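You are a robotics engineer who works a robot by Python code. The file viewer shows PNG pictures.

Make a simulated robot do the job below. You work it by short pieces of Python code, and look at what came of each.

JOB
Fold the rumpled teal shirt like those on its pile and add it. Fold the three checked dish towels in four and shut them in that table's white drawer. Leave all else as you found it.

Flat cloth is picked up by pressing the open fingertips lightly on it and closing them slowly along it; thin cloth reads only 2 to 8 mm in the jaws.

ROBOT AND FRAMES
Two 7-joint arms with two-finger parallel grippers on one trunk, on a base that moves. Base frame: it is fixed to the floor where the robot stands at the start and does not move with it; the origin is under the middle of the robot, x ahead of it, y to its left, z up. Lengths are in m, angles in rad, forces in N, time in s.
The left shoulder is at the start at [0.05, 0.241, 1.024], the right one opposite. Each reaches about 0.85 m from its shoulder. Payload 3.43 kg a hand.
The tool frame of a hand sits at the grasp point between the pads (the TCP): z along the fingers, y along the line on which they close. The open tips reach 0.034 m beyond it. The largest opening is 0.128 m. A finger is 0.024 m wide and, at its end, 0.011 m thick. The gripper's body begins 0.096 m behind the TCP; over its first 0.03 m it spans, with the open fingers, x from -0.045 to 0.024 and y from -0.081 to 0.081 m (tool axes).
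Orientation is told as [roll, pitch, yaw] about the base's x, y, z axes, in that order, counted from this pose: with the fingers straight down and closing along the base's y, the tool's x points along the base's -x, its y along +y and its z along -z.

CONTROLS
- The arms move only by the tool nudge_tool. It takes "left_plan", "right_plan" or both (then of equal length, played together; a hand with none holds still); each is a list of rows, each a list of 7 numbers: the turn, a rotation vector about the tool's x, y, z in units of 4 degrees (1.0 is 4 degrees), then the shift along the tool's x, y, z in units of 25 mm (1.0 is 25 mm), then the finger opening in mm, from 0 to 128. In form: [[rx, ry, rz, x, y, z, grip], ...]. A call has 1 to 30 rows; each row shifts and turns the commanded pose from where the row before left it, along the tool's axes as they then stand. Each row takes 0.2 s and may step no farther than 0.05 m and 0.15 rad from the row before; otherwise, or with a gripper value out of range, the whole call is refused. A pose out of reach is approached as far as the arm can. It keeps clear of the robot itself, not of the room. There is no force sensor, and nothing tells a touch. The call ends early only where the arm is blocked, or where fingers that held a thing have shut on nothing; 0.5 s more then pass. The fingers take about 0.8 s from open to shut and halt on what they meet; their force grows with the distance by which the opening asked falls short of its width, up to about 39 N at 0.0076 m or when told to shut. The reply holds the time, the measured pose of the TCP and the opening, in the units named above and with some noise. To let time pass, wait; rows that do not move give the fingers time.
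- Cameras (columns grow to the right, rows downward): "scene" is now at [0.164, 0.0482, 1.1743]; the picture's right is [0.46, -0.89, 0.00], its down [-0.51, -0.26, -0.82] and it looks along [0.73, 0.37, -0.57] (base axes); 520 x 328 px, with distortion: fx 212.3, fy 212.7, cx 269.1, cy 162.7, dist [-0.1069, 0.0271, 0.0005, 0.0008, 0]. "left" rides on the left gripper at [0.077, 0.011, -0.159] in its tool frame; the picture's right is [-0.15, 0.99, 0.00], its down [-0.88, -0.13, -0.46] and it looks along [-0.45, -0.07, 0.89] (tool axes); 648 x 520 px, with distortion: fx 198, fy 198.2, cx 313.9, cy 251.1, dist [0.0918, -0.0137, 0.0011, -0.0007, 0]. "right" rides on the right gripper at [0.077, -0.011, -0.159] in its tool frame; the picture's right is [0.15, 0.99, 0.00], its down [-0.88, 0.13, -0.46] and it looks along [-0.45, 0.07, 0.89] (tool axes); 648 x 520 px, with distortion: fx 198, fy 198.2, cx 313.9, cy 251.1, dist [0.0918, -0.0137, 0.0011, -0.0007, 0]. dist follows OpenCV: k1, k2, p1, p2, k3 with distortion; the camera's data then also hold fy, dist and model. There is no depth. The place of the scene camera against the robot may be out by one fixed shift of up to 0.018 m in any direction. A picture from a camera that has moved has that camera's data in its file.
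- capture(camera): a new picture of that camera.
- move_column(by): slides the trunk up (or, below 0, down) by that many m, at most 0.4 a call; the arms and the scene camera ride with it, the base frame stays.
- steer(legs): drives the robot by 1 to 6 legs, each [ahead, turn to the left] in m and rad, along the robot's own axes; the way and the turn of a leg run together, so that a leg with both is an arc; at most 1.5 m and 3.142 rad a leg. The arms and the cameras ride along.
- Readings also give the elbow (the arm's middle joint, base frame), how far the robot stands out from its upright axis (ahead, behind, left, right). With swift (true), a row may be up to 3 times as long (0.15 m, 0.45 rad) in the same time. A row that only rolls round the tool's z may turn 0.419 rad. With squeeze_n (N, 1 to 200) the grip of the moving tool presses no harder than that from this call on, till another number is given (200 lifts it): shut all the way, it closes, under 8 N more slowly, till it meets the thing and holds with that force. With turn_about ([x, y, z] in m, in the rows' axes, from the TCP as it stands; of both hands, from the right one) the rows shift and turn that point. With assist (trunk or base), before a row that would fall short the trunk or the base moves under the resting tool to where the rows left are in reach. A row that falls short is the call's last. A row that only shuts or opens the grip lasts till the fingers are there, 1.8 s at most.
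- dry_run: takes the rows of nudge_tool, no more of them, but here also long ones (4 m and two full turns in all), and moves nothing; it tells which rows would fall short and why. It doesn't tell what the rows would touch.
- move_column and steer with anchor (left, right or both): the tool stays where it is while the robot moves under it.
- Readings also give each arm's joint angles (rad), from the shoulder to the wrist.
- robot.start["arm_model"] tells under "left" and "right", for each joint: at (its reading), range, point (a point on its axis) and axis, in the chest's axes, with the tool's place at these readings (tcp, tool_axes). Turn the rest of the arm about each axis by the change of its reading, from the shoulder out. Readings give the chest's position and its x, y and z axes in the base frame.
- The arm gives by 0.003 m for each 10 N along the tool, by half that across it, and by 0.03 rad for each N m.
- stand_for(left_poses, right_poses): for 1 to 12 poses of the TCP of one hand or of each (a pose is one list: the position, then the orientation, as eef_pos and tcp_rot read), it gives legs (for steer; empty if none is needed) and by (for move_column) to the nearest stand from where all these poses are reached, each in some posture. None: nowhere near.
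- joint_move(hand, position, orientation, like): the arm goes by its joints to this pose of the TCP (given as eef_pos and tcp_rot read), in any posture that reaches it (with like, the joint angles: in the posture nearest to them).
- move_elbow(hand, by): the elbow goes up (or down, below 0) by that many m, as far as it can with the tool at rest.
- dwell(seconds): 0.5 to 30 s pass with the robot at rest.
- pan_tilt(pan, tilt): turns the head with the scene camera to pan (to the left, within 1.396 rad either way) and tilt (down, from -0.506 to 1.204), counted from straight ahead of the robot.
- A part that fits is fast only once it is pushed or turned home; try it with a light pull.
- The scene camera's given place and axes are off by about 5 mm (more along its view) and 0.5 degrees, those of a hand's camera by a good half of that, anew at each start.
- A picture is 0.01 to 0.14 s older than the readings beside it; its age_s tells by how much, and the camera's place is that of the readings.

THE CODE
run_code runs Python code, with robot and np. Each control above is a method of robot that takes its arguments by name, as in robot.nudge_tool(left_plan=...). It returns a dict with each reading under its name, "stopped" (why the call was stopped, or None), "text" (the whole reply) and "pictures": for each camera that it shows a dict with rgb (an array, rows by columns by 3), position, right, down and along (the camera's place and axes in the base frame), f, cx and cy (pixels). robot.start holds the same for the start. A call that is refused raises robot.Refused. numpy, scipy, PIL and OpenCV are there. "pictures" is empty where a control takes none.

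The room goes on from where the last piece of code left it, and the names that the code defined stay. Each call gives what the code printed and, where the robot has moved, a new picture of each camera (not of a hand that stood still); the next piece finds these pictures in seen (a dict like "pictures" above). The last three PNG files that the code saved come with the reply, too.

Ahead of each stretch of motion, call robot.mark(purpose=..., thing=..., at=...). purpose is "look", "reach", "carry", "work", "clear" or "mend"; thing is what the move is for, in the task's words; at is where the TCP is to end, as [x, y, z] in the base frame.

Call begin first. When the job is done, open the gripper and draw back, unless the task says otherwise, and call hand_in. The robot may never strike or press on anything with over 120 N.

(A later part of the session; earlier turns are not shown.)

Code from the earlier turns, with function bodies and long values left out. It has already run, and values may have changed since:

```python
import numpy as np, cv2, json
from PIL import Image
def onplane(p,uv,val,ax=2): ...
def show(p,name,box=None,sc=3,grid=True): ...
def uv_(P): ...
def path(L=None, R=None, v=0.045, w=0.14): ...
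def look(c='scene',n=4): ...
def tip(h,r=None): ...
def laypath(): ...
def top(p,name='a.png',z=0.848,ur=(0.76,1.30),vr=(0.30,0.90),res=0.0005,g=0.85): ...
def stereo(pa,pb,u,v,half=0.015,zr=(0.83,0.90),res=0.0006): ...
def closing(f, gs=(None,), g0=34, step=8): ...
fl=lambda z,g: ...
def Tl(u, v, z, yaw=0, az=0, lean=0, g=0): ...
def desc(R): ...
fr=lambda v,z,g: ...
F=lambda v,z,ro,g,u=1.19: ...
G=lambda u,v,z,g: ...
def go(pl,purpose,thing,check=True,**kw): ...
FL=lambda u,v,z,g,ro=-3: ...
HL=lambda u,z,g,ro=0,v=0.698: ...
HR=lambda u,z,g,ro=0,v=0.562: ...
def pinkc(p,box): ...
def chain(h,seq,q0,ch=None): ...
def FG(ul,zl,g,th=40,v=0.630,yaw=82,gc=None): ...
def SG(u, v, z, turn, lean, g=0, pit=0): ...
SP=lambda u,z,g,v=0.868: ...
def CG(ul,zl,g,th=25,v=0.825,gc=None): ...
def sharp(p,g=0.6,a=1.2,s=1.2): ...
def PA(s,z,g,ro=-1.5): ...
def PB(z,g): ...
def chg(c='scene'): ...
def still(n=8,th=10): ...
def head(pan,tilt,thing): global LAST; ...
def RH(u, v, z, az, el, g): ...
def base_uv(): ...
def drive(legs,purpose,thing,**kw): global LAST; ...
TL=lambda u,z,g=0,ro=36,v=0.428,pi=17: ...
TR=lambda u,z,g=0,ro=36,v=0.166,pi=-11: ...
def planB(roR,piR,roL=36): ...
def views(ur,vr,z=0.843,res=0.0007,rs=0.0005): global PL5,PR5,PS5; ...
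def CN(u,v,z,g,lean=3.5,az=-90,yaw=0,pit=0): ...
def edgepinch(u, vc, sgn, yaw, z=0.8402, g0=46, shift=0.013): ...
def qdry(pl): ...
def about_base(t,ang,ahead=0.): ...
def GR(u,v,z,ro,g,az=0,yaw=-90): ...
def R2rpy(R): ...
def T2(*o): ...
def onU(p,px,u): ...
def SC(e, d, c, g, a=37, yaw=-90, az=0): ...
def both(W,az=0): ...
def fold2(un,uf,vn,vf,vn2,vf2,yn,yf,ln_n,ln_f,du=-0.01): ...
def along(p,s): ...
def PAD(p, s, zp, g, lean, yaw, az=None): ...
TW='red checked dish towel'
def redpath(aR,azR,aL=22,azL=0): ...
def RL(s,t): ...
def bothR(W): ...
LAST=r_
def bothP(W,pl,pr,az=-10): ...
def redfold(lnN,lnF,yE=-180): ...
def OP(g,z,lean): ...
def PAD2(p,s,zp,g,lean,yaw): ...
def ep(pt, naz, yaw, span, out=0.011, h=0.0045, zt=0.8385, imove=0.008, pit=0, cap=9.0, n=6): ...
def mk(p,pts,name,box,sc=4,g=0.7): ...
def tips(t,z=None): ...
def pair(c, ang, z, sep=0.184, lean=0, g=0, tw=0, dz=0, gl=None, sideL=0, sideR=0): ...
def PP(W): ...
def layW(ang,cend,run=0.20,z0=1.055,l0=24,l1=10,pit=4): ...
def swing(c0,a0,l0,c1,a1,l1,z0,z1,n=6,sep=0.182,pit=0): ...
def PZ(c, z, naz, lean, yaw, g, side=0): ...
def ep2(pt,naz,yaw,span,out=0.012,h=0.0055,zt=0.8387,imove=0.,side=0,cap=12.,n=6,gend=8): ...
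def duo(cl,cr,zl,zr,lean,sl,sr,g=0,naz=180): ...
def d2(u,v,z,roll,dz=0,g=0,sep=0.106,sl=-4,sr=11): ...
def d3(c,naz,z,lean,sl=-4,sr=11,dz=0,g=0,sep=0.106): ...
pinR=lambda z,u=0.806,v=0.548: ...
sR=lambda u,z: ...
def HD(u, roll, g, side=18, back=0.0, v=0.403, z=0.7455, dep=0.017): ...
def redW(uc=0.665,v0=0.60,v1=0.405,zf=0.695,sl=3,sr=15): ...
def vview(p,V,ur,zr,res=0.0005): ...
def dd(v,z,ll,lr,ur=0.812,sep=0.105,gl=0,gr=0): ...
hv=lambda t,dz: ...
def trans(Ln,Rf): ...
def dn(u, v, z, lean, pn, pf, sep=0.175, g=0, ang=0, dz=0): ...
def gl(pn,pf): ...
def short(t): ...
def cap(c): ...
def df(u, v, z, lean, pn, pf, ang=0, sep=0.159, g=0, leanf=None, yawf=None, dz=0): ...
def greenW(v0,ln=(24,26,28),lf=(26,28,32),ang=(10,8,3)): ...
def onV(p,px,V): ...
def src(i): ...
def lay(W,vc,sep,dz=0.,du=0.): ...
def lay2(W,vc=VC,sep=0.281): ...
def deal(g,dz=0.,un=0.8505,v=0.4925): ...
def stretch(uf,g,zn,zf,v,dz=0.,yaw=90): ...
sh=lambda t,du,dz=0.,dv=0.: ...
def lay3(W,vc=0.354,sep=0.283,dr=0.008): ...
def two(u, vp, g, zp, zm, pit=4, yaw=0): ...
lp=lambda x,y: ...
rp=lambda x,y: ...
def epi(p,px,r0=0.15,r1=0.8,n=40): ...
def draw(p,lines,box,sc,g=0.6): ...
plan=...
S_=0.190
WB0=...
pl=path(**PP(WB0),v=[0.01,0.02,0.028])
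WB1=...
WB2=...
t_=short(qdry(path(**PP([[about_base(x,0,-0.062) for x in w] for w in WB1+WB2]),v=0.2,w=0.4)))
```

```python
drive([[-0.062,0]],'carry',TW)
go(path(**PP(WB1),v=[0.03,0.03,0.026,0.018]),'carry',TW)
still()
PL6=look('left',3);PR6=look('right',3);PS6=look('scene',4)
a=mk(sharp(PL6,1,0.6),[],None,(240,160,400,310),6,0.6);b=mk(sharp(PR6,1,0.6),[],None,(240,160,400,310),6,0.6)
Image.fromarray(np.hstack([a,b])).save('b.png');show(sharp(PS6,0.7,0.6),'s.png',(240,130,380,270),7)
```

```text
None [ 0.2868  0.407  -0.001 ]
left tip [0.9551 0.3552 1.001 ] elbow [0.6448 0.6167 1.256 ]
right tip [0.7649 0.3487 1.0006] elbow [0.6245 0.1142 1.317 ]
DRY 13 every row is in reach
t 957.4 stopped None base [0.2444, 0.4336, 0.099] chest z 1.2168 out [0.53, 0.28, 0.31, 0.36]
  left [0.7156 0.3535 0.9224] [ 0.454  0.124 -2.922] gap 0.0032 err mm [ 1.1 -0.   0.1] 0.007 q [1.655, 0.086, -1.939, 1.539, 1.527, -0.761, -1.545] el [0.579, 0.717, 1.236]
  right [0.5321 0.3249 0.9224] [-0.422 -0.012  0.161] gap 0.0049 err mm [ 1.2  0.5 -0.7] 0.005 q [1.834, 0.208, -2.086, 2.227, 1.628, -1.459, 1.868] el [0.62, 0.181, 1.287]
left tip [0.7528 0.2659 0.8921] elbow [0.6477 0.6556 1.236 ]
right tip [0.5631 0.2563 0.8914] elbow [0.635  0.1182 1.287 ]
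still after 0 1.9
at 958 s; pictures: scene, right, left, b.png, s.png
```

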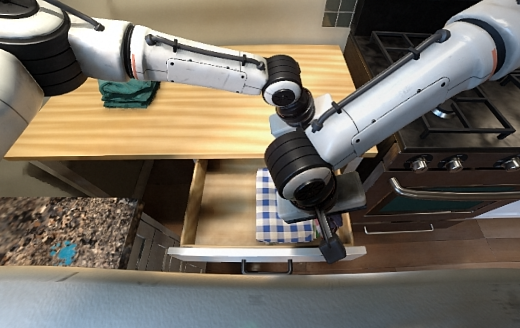

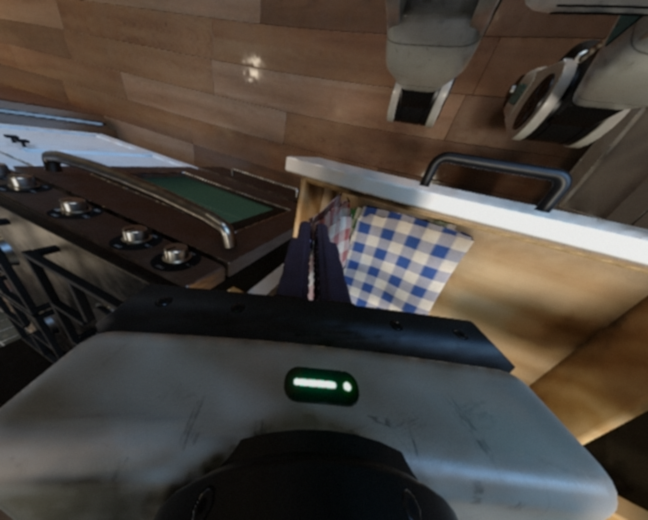

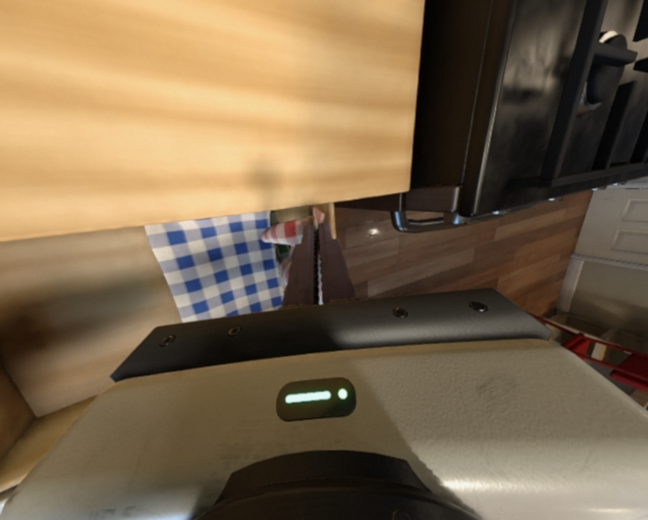

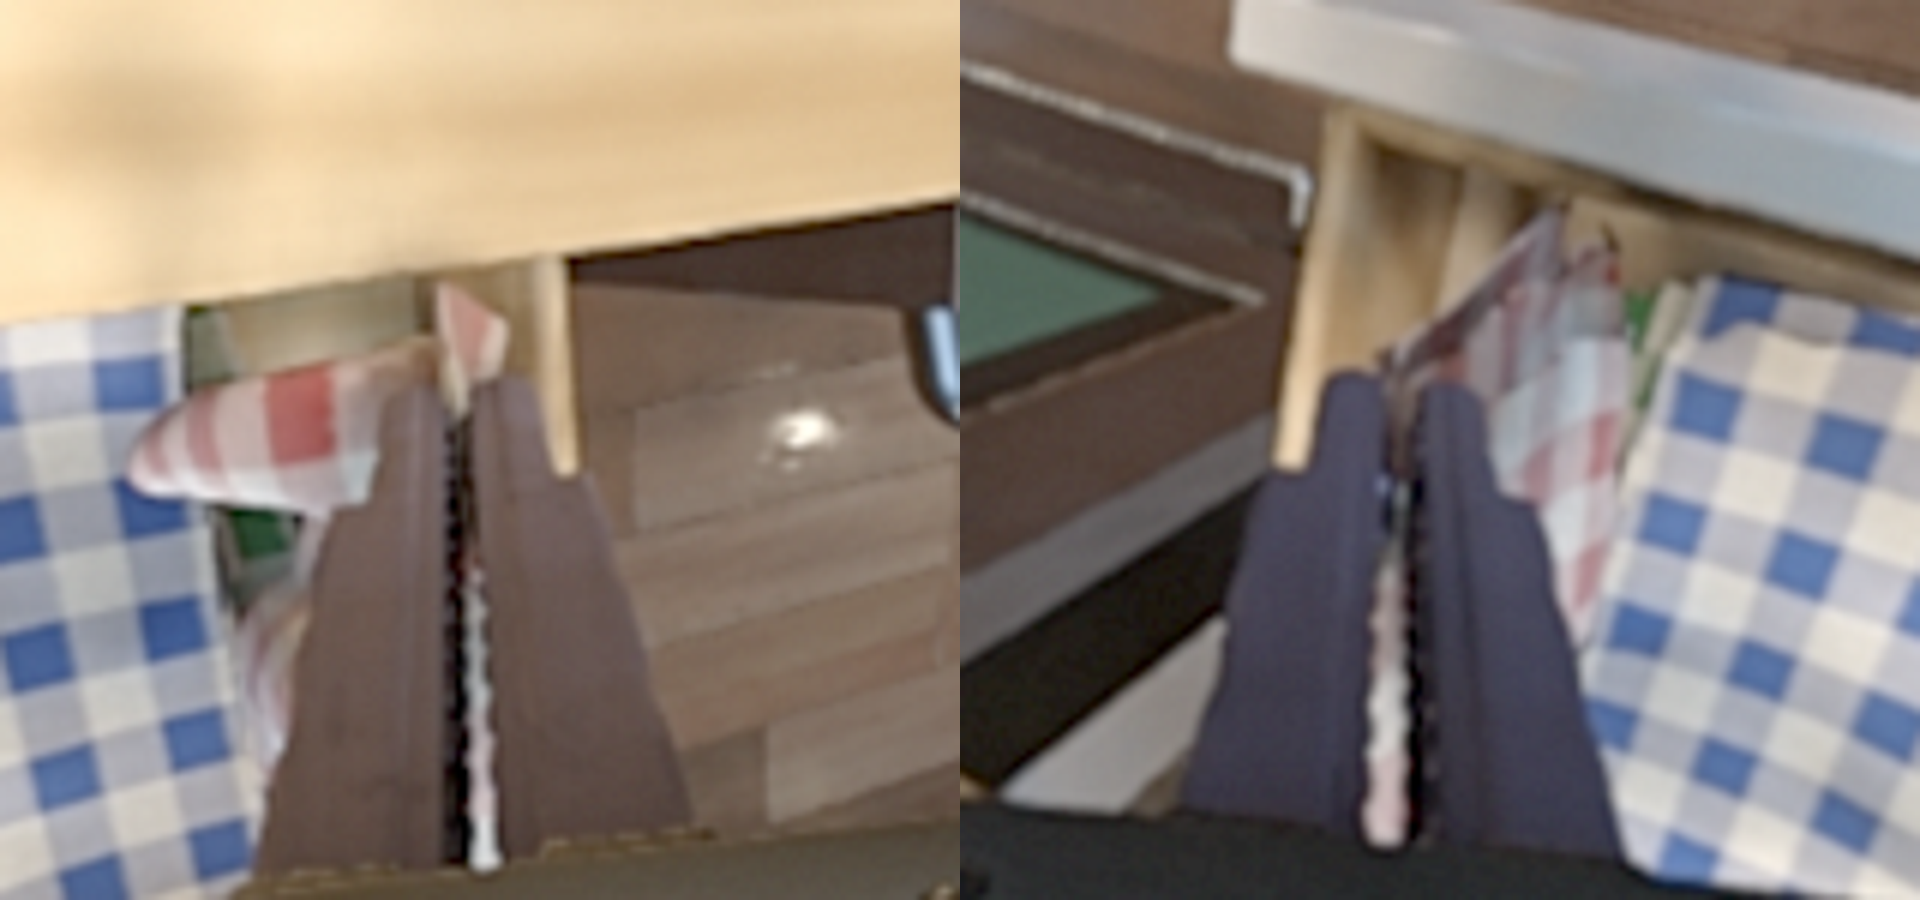

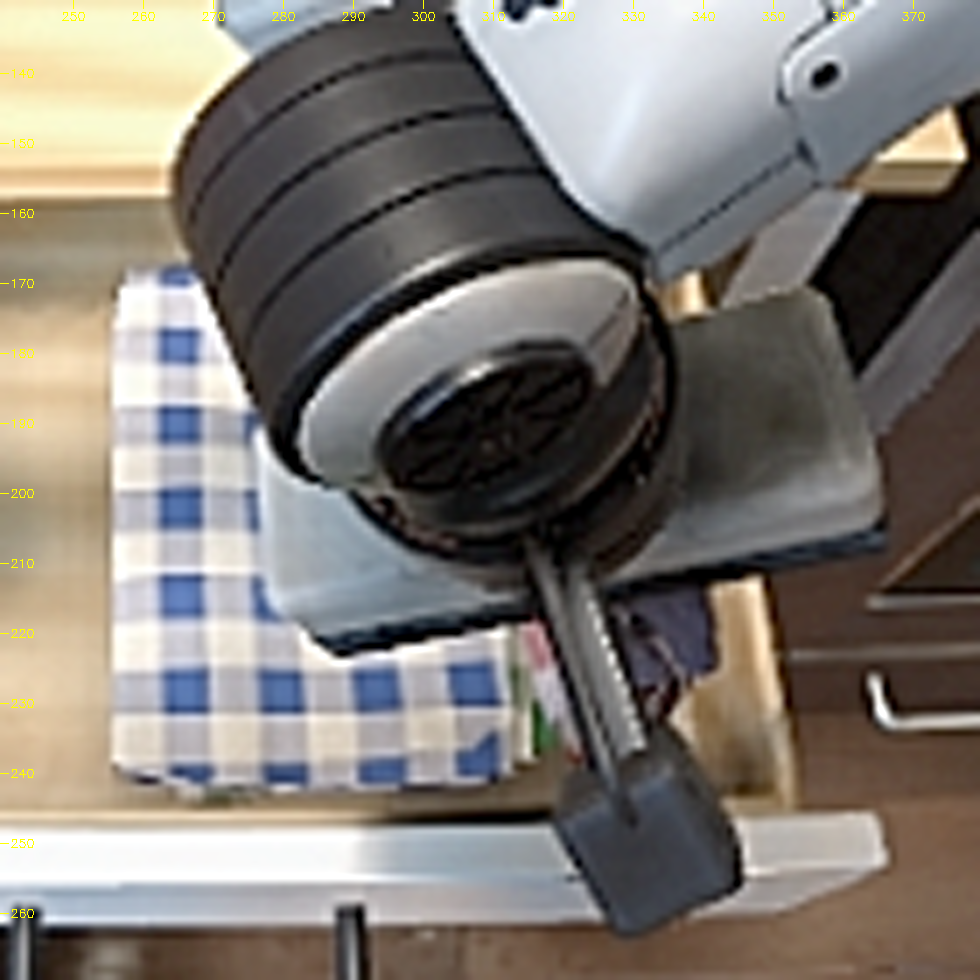

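```python
for nm,px in (('loop tip',(261.7,238.3)),('loop far root',(312,217)),('loop near root',(294,246)),('mid bulge',(279,268))):
    print(nm,[uv_(onplane(PL6,px,z))[0].round(3).tolist() for z in (0.745,0.76,0.80,0.85)])
for nm,px in (('c1',(240+(1560-960)/6,160+205/6)),('c2',(240+(1608-960)/6,160+225/6)),('c3',(240+(1620-960)/6,160+280/6)),('edge',(240+(1585-960)/6,160+640/6))):
    print(nm,[uv_(onplane(PR6,px,z))[0].round(3).tolist() for z in (0.745,0.76,0.78)])
PL7=look('left',10);PR7=look('right',10)
a=mk(sharp(PL7,1,0.7),[],None,(250,195,330,305),10,0.6);b=mk(sharp(PR7,1,0.7),[],None,(300,180,380,290),10,0.5)
Image.fromarray(np.hstack([a,b])).save('b.png')
```

```text
loop tip [[0.728, 0.3, 0.745], [0.731, 0.302, 0.76], [0.74, 0.308, 0.8], [0.751, 0.315, 0.85]]
loop far root [[0.75, 0.206, 0.745], [0.752, 0.213, 0.76], [0.758, 0.23, 0.8], [0.765, 0.252, 0.85]]
loop near root [[0.704, 0.247, 0.745], [0.708, 0.251, 0.76], [0.72, 0.264, 0.8], [0.734, 0.279, 0.85]]
mid bulge [[0.67, 0.28, 0.745], [0.676, 0.283, 0.76], [0.691, 0.291, 0.8], [0.711, 0.301, 0.85]]
c1 [[0.549, 0.236, 0.745], [0.546, 0.24, 0.76], [0.542, 0.246, 0.78]]
c2 [[0.55, 0.251, 0.745], [0.547, 0.254, 0.76], [0.543, 0.258, 0.78]]
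c3 [[0.563, 0.258, 0.745], [0.559, 0.261, 0.76], [0.554, 0.265, 0.78]]
edge [[0.673, 0.28, 0.745], [0.664, 0.281, 0.76], [0.652, 0.284, 0.78]]
at 958 s; pictures: b.png
```

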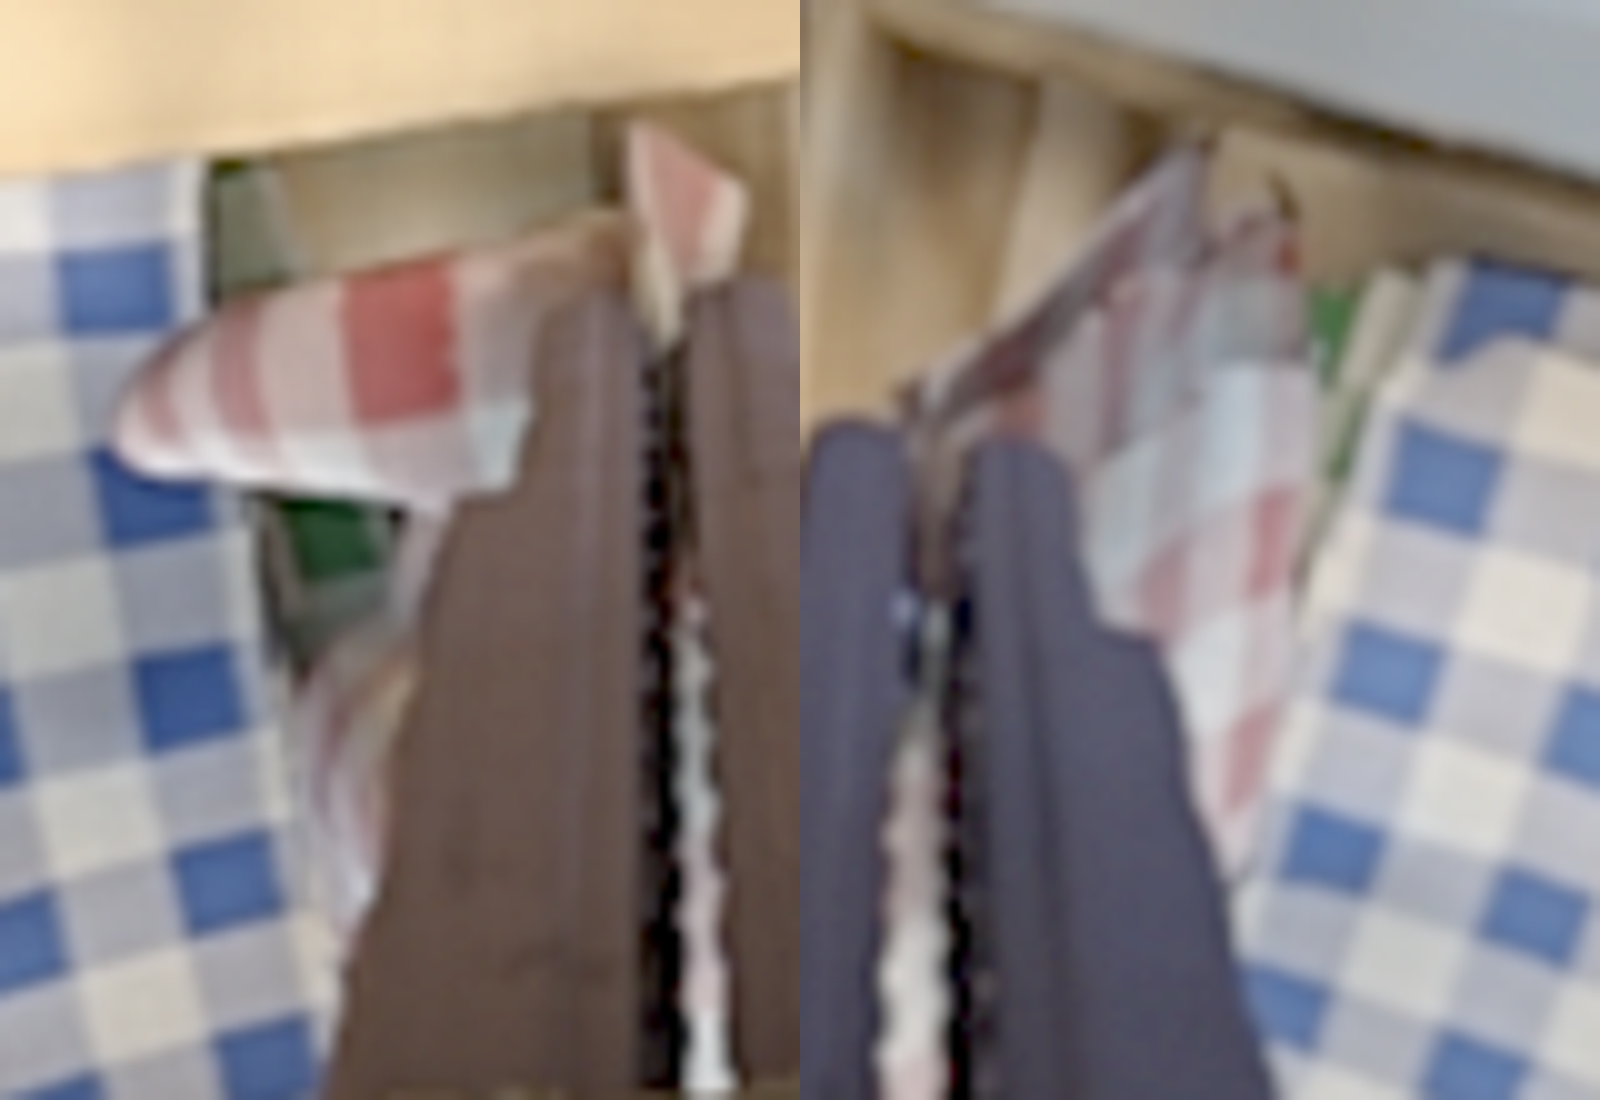

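```python
def redlay(pf,pn,ln,lf):
    return [df(0.566,0.25,0.888,ln,pn,pf,2,sep=S_,leanf=lf),df(0.565,0.255,0.868,ln,pn,pf,0,sep=S_,leanf=lf),df(0.564,0.285,0.85,ln+1,pn,pf,0,sep=S_,leanf=lf+1),df(0.564,0.32,0.827,ln+3,pn,pf,1,sep=S_,leanf=lf+2),df(0.564,0.365,0.783,max(ln+3,23),pn,pf,2,sep=S_,leanf=lf+3),df(0.564,0.396,0.757,27,pn,pf-2,2,sep=S_,leanf=max(33,lf+3))]
for pf,pn,ln,lf in ((18,1,24,26),(18,1,16,30),(18,1,10,32),(15,1,16,30),(15,1,22,30),(13,1,22,30),(20,3,10,34)):
    pl=path(**PP(redlay(pf,pn,ln,lf)),v=0.1,w=0.3)
    print(pf,pn,ln,lf,len(pl['left']),short(qdry(pl)))
```

```text
18 1 24 26 6 OK
18 1 16 30 6 OK
18 1 10 32 6 OK
15 1 16 30 6 OK
15 1 22 30 6 OK
13 1 22 30 6 OK
20 3 10 34 6 OK
at 958 s; pictures: scene
```

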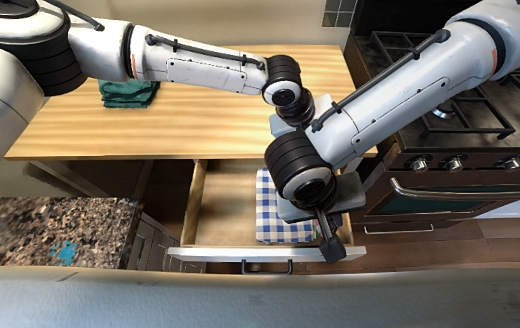

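```python
pl=path(**PP([df(0.566,0.254,0.888,14,2,19,2,sep=S_,leanf=31)]),v=0.01,w=0.07)
go(pl,'carry',TW)
still()
PL7=look('left',6);PR7=look('right',6)
a=mk(sharp(PL7,1,0.7),[],None,(240,185,340,305),9,0.6);b=mk(sharp(PR7,1,0.7),[],None,(280,170,380,290),9,0.5)
Image.fromarray(np.hstack([a,b])).save('b.png')
```

```text
DRY 3 every row is in reach
t 958.8 stopped None base [0.2444, 0.4336, 0.099] chest z 1.2157 out [0.49, 0.28, 0.31, 0.42]
  left [0.7143 0.3495 0.9155] [ 0.564  0.281 -2.827] gap 0.0032 err mm [ 1.4 -0.2 -0.1] 0.005 q [1.663, 0.094, -2.019, 1.702, 1.03, -0.686, -1.054] el [0.579, 0.72, 1.236]
  right [0.5358 0.3171 0.9207] [-0.246 -0.035  0.143] gap 0.0049 err mm [ 0.3 -0.1 -0.3] 0.002 q [1.854, 0.405, -2.093, 2.344, 1.51, -1.346, 1.838] el [0.61, 0.121, 1.287]
left tip [0.7573 0.2604 0.8879] elbow [0.648  0.6586 1.236 ]
right tip [0.5663 0.2538 0.8877] elbow [0.619  0.0595 1.287 ]
still after 1 2.3
at 959 s; pictures: scene, right, left, b.png
```

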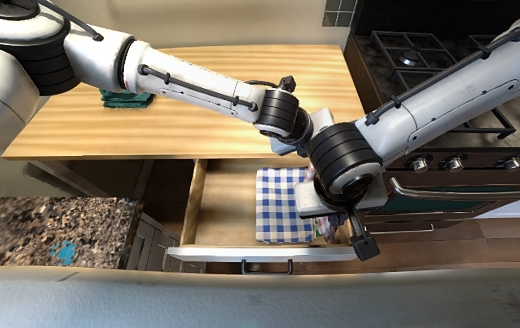

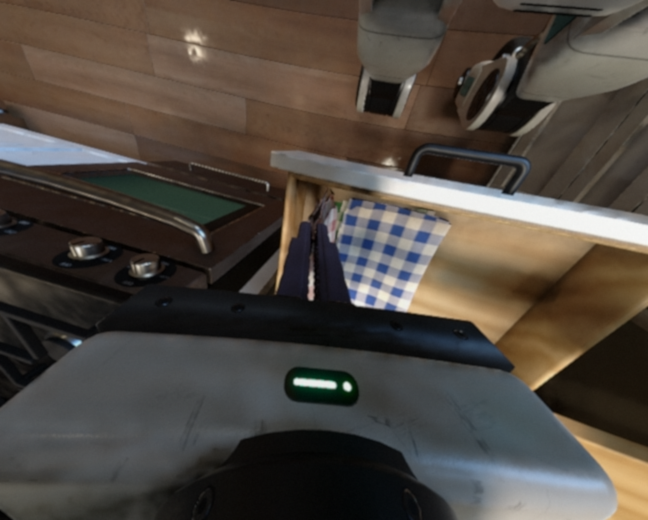

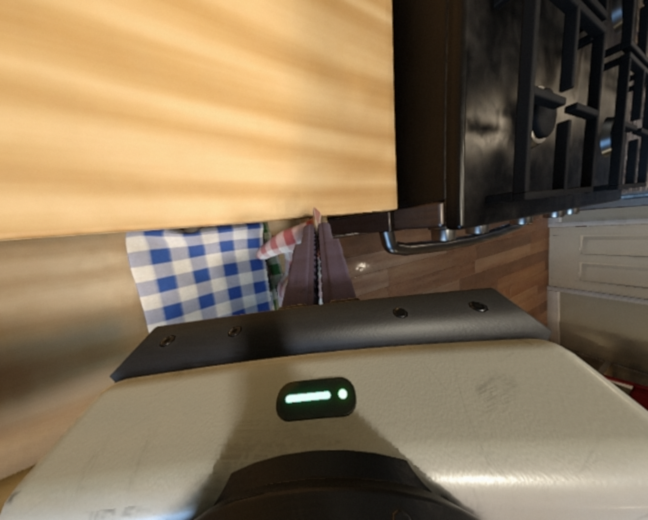

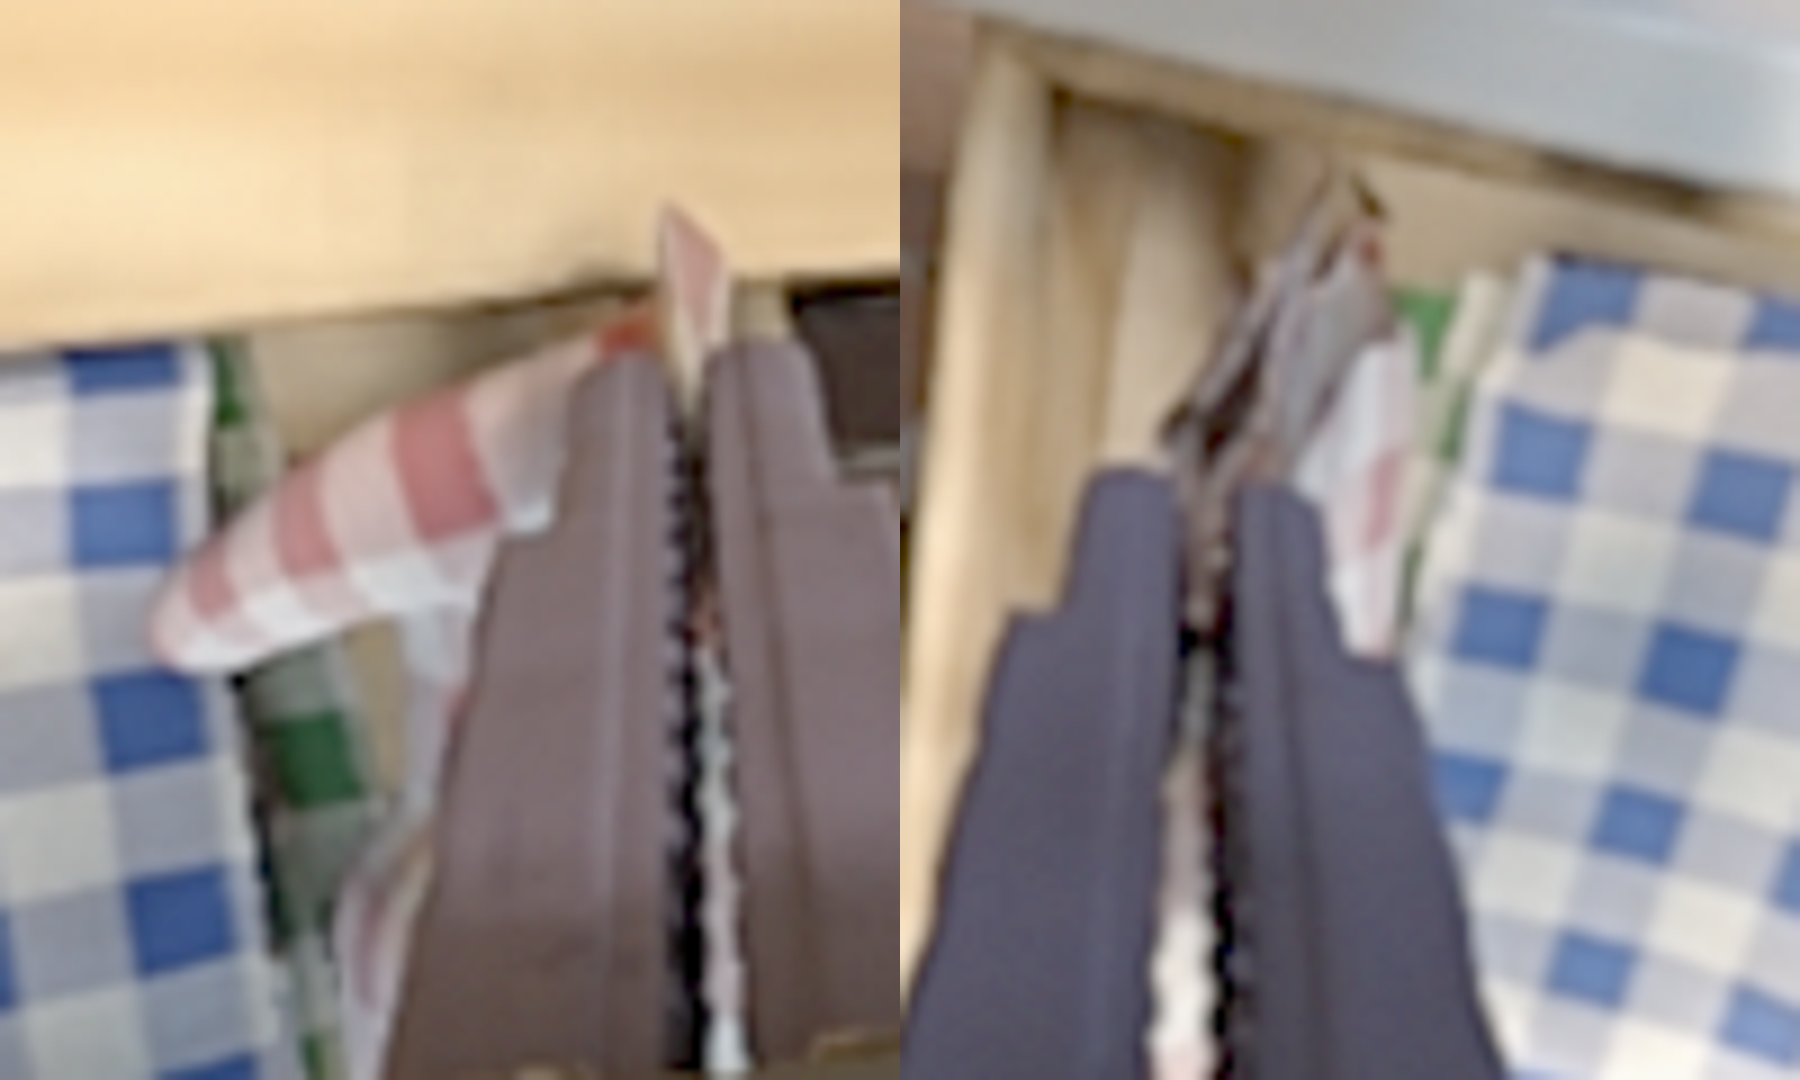

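```python
W=[df(0.572,0.246,0.874,17,2,18,0,sep=S_,leanf=31),df(0.569,0.252,0.865,18,2,17,0,sep=S_,leanf=31),df(0.560,0.292,0.859,21,1,15,1,sep=S_,leanf=31)]
pl=path(**PP(W),v=[0.012,0.012,0.016],w=0.07)
go(pl,'carry',TW)
still()
PL7=look('left',6);PR7=look('right',6)
a=mk(sharp(PL7,1,0.7),[],None,(240,185,360,315),8,0.6);b=mk(sharp(PR7,1,0.7),[],None,(260,170,380,300),8,0.5)
Image.fromarray(np.hstack([a,b])).save('b.png')
```

```text
DRY 6 every row is in reach
t 961.0 stopped None base [0.2444, 0.4336, 0.099] chest z 1.2144 out [0.51, 0.28, 0.34, 0.34]
  left [0.7072 0.3842 0.8871] [ 0.553  0.22  -2.887] gap 0.0032 err mm [ 1.2 -0.3 -0.1] 0.005 q [1.658, 0.182, -2.098, 1.723, 1.115, -0.557, -1.196] el [0.574, 0.748, 1.231]
  right [0.5266 0.3587 0.8908] [-0.365 -0.012  0.117] gap 0.0049 err mm [0.6 0.2 0.1] 0.008 q [1.751, 0.131, -2.087, 2.138, 1.583, -1.405, 1.927] el [0.625, 0.206, 1.26]
left tip [0.751  0.295  0.8589] elbow [0.6458 0.687  1.231 ]
right tip [0.5604 0.2922 0.859 ] elbow [0.6424 0.1426 1.26  ]
still after 1 2.2
at 962 s; pictures: scene, right, left, b.png
```

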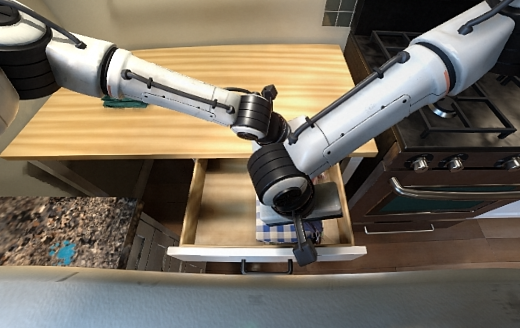

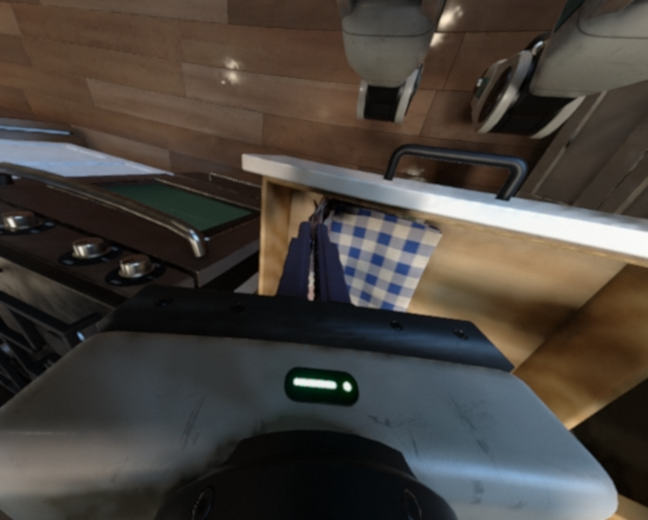

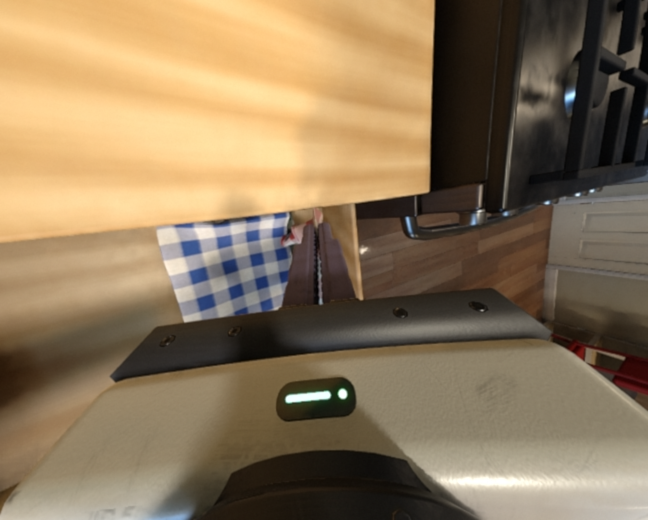

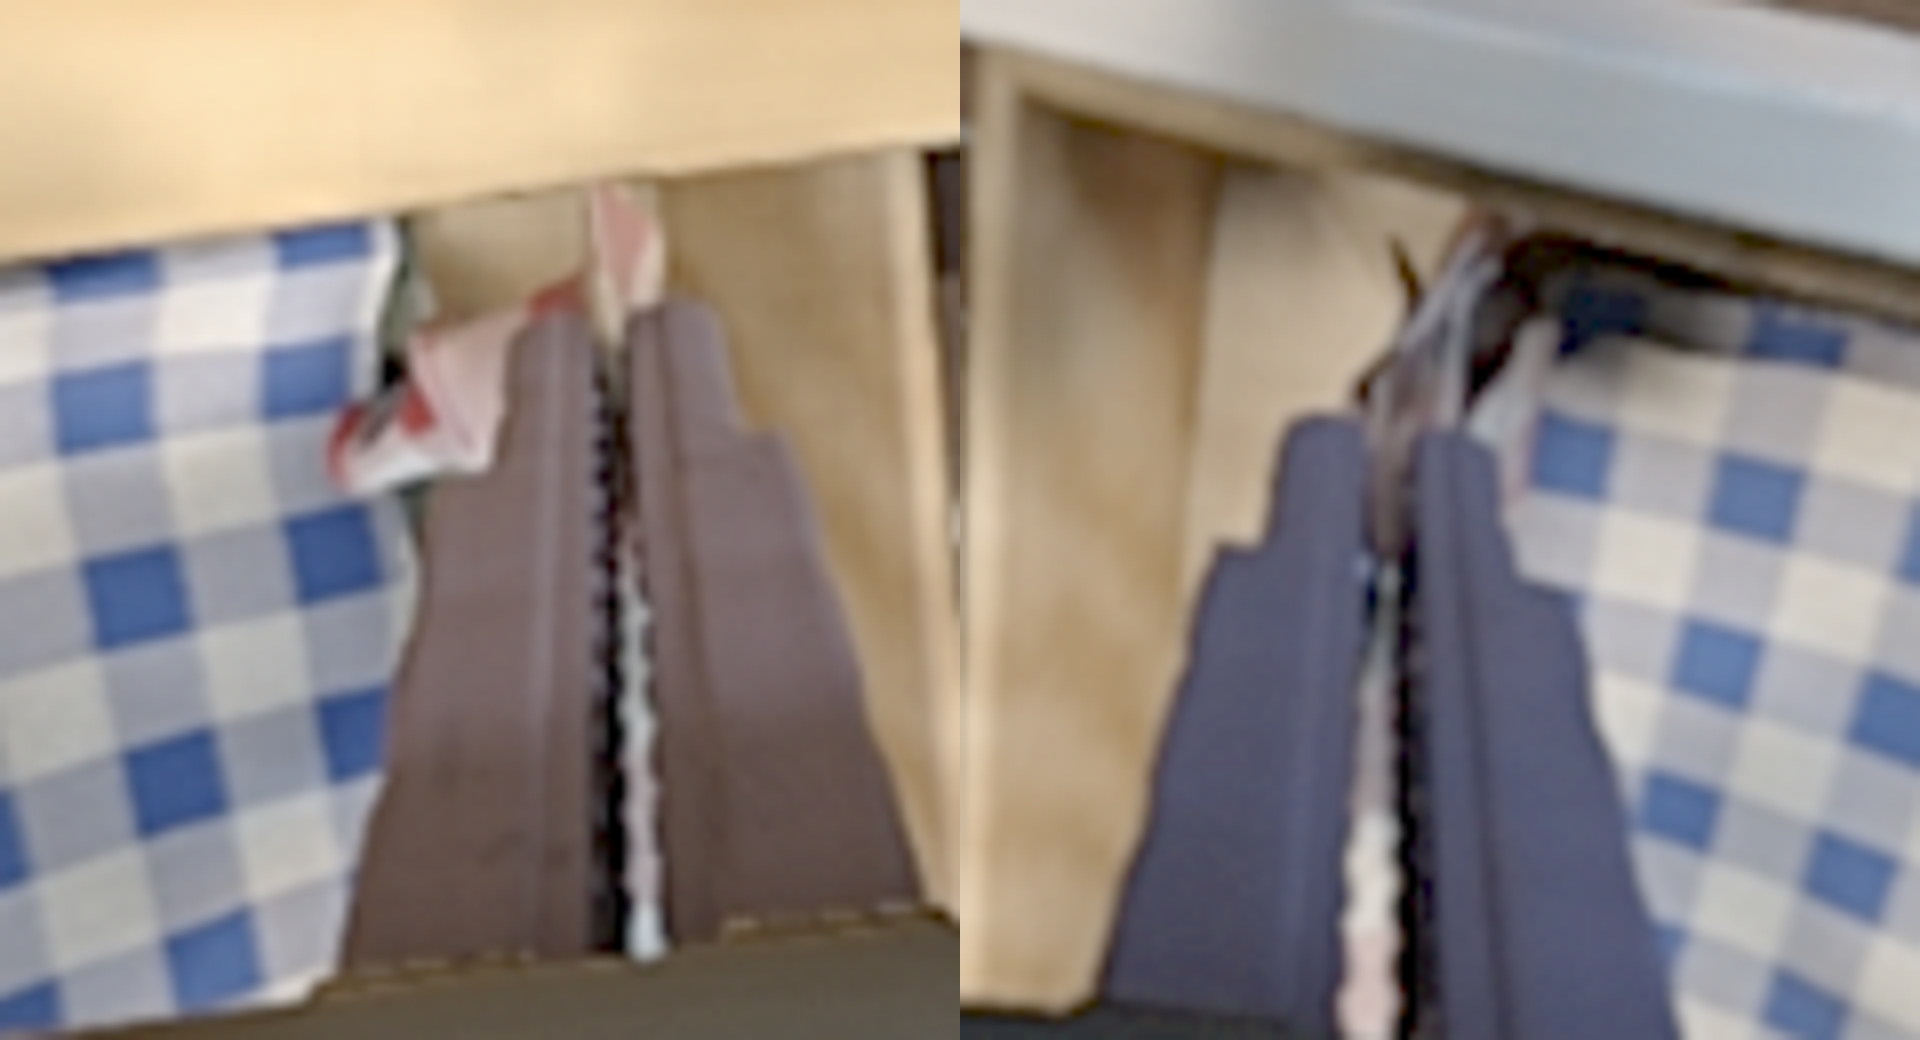

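```python
W=[df(0.560,0.312,0.857,22,1,14,6,sep=S_,leanf=31,dz=0.011),df(0.561,0.347,0.833,24,1,13,7.5,sep=S_,leanf=32,dz=0.018)]
pl=path(**PP(W),v=[0.016,0.02],w=0.07)
go(pl,'carry',TW)
still()
PL7=look('left',6);PR7=look('right',6)
a=mk(sharp(PL7,1,0.7),[],None,(260,185,390,315),7,0.6);b=mk(sharp(PR7,1,0.7),[],None,(240,170,370,300),7,0.5)
Image.fromarray(np.hstack([a,b])).save('b.png')
```

```text
DRY 6 every row is in reach
t 963.2 stopped None base [0.2444, 0.4336, 0.099] chest z 1.2144 out [0.5, 0.28, 0.42, 0.3]
  left [0.698  0.4598 0.8786] [ 0.569  0.19  -2.791] gap 0.0032 err mm [ 1.  -0.3 -0.5] 0.003 q [1.646, 0.415, -2.131, 1.883, 0.984, -0.55, -1.117] el [0.55, 0.817, 1.226]
  right [0.5205 0.4146 0.8636] [-0.419 -0.019  0.239] gap 0.0049 err mm [ 0.7  0.  -0.5] 0.003 q [1.656, -0.106, -2.089, 1.936, 1.574, -1.452, 1.873] el [0.618, 0.279, 1.231]
left tip [0.7502 0.3714 0.8505] elbow [0.6288 0.758  1.226 ]
right tip [0.5618 0.3469 0.8325] elbow [0.6428 0.2159 1.231 ]
still after 0 1.9
at 963 s; pictures: scene, right, left, b.png
```

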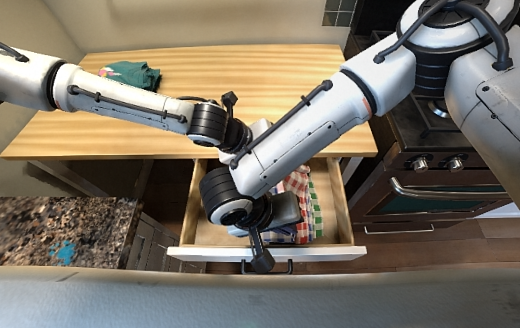

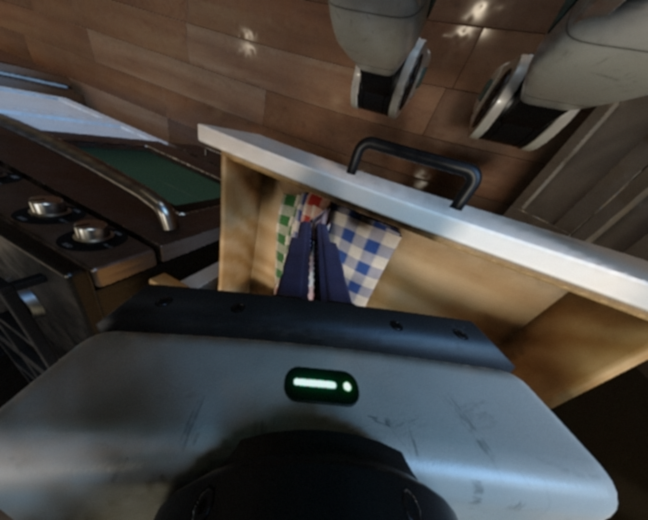

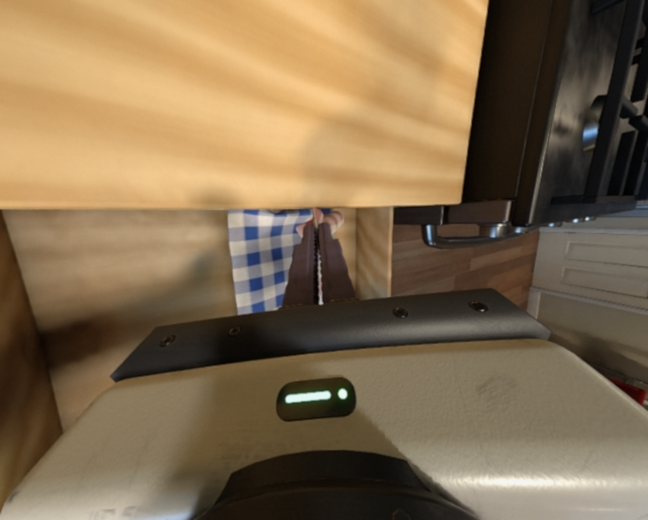

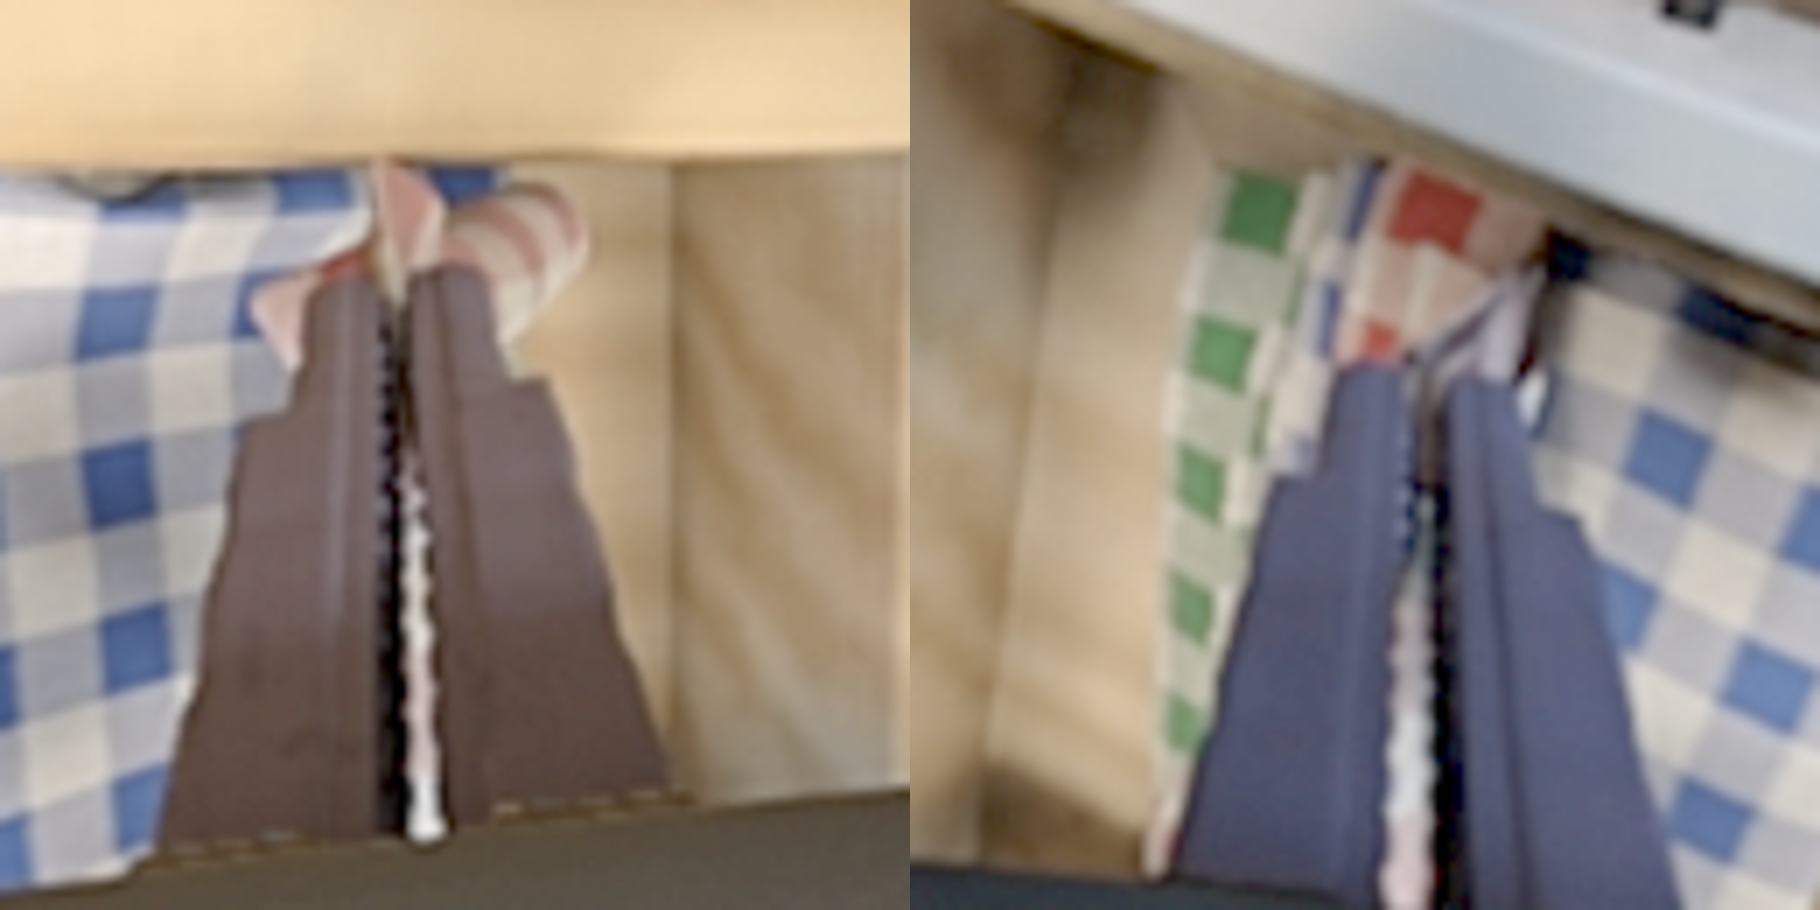

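```python
PS6=look('scene',8)
show(sharp(PS6,0.8,0.6),'s.png',(250,145,350,255),9)
top(PS6,'t.png',0.738,(0.50,0.84),(0.18,0.46),0.0004,0.7);
print([uv_(onplane(PL7,px,0.735))[0].round(3).tolist() for px in ((260+585/7,185+235/7),(260+540/7,185+185/7))])
```

```text
[[0.762, 0.247, 0.735], [0.775, 0.261, 0.735]]
at 963 s; pictures: s.png, t.png
```

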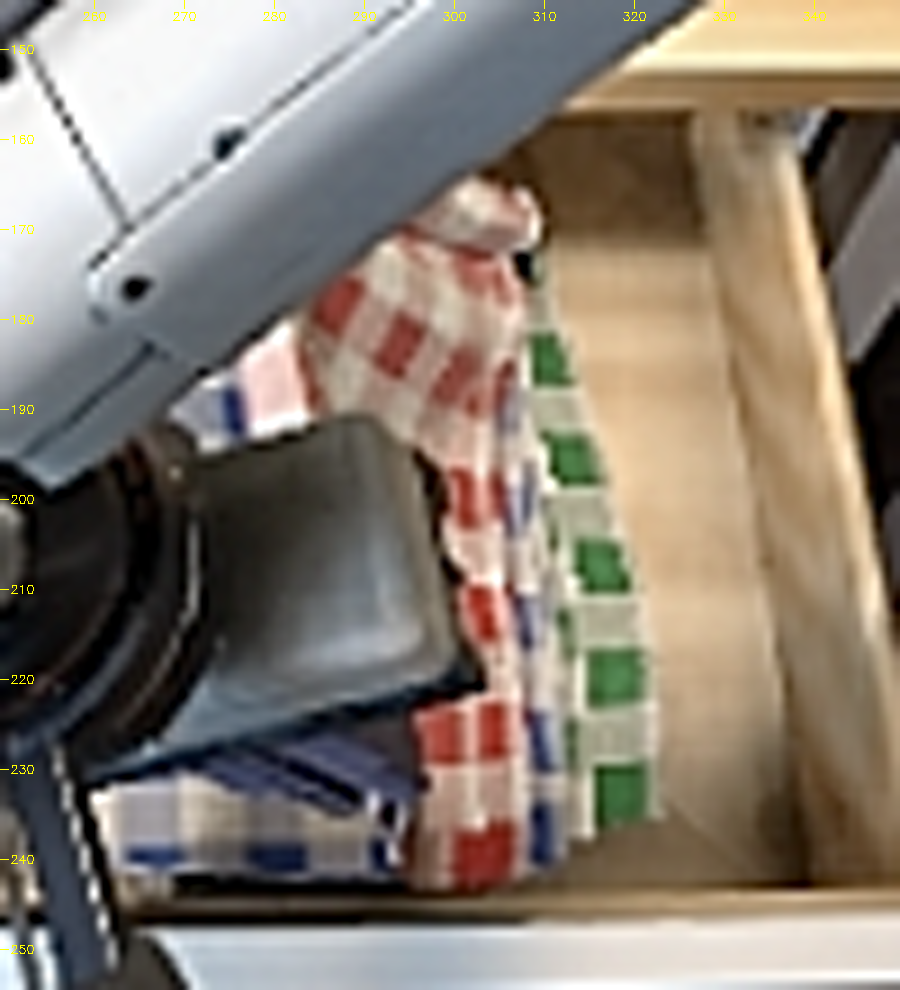

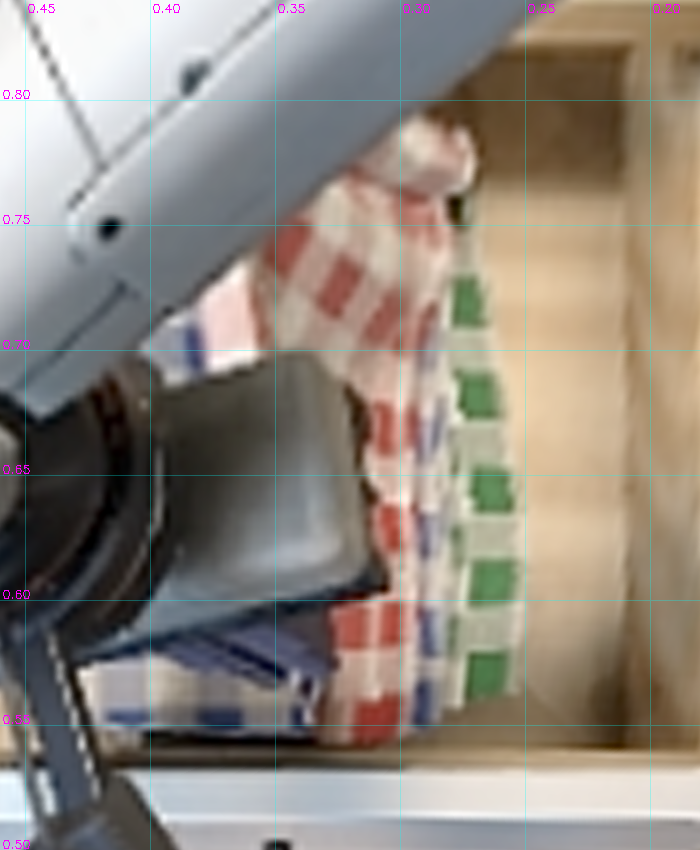

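```python
W=[df(0.563,0.385,0.797,26,1,12,6,sep=S_,leanf=33,dz=0.014),df(0.564,0.414,0.757,27,1,11,3.5,sep=S_,leanf=33,dz=0.002)]
pl=path(**PP(W),v=[0.022,0.018],w=0.07)
go(pl,'carry',TW)
still()
PL7=look('left',6);PR7=look('right',6);PS6=look('scene',6)
a=mk(sharp(PL7,1,0.7),[],None,(280,170,460,315),5,0.6);b=mk(sharp(PR7,1,0.7),[],None,(190,160,370,305),5,0.5)
Image.fromarray(np.hstack([a,b])).save('b.png')
top(PS6,'t.png',0.745,(0.50,0.84),(0.18,0.48),0.0004,0.7);
```

```text
DRY 7 every row is in reach
t 965.2 stopped None base [0.2444, 0.4336, 0.099] chest z 1.2142 out [0.52, 0.28, 0.44, 0.3]
  left [0.6994 0.516  0.7867] [ 0.585  0.166 -2.869] gap 0.0032 err mm [ 1.3  0.4 -0.3] 0.008 q [1.52, 0.464, -2.307, 1.698, 0.984, -0.25, -1.328] el [0.541, 0.832, 1.186]
  right [0.5173 0.4835 0.7872] [-0.473 -0.014  0.173] gap 0.0049 err mm [ 0.5  0.1 -0.1] 0.005 q [1.299, -0.293, -2.068, 1.466, 1.424, -1.606, 1.787] el [0.585, 0.332, 1.126]
left tip [0.7553 0.4259 0.7587] elbow [0.6214 0.7738 1.186 ]
right tip [0.5645 0.414  0.7569] elbow [0.6152 0.2719 1.126 ]
still after 0 2.4
at 965 s; pictures: scene, right, left, b.png, t.png
```

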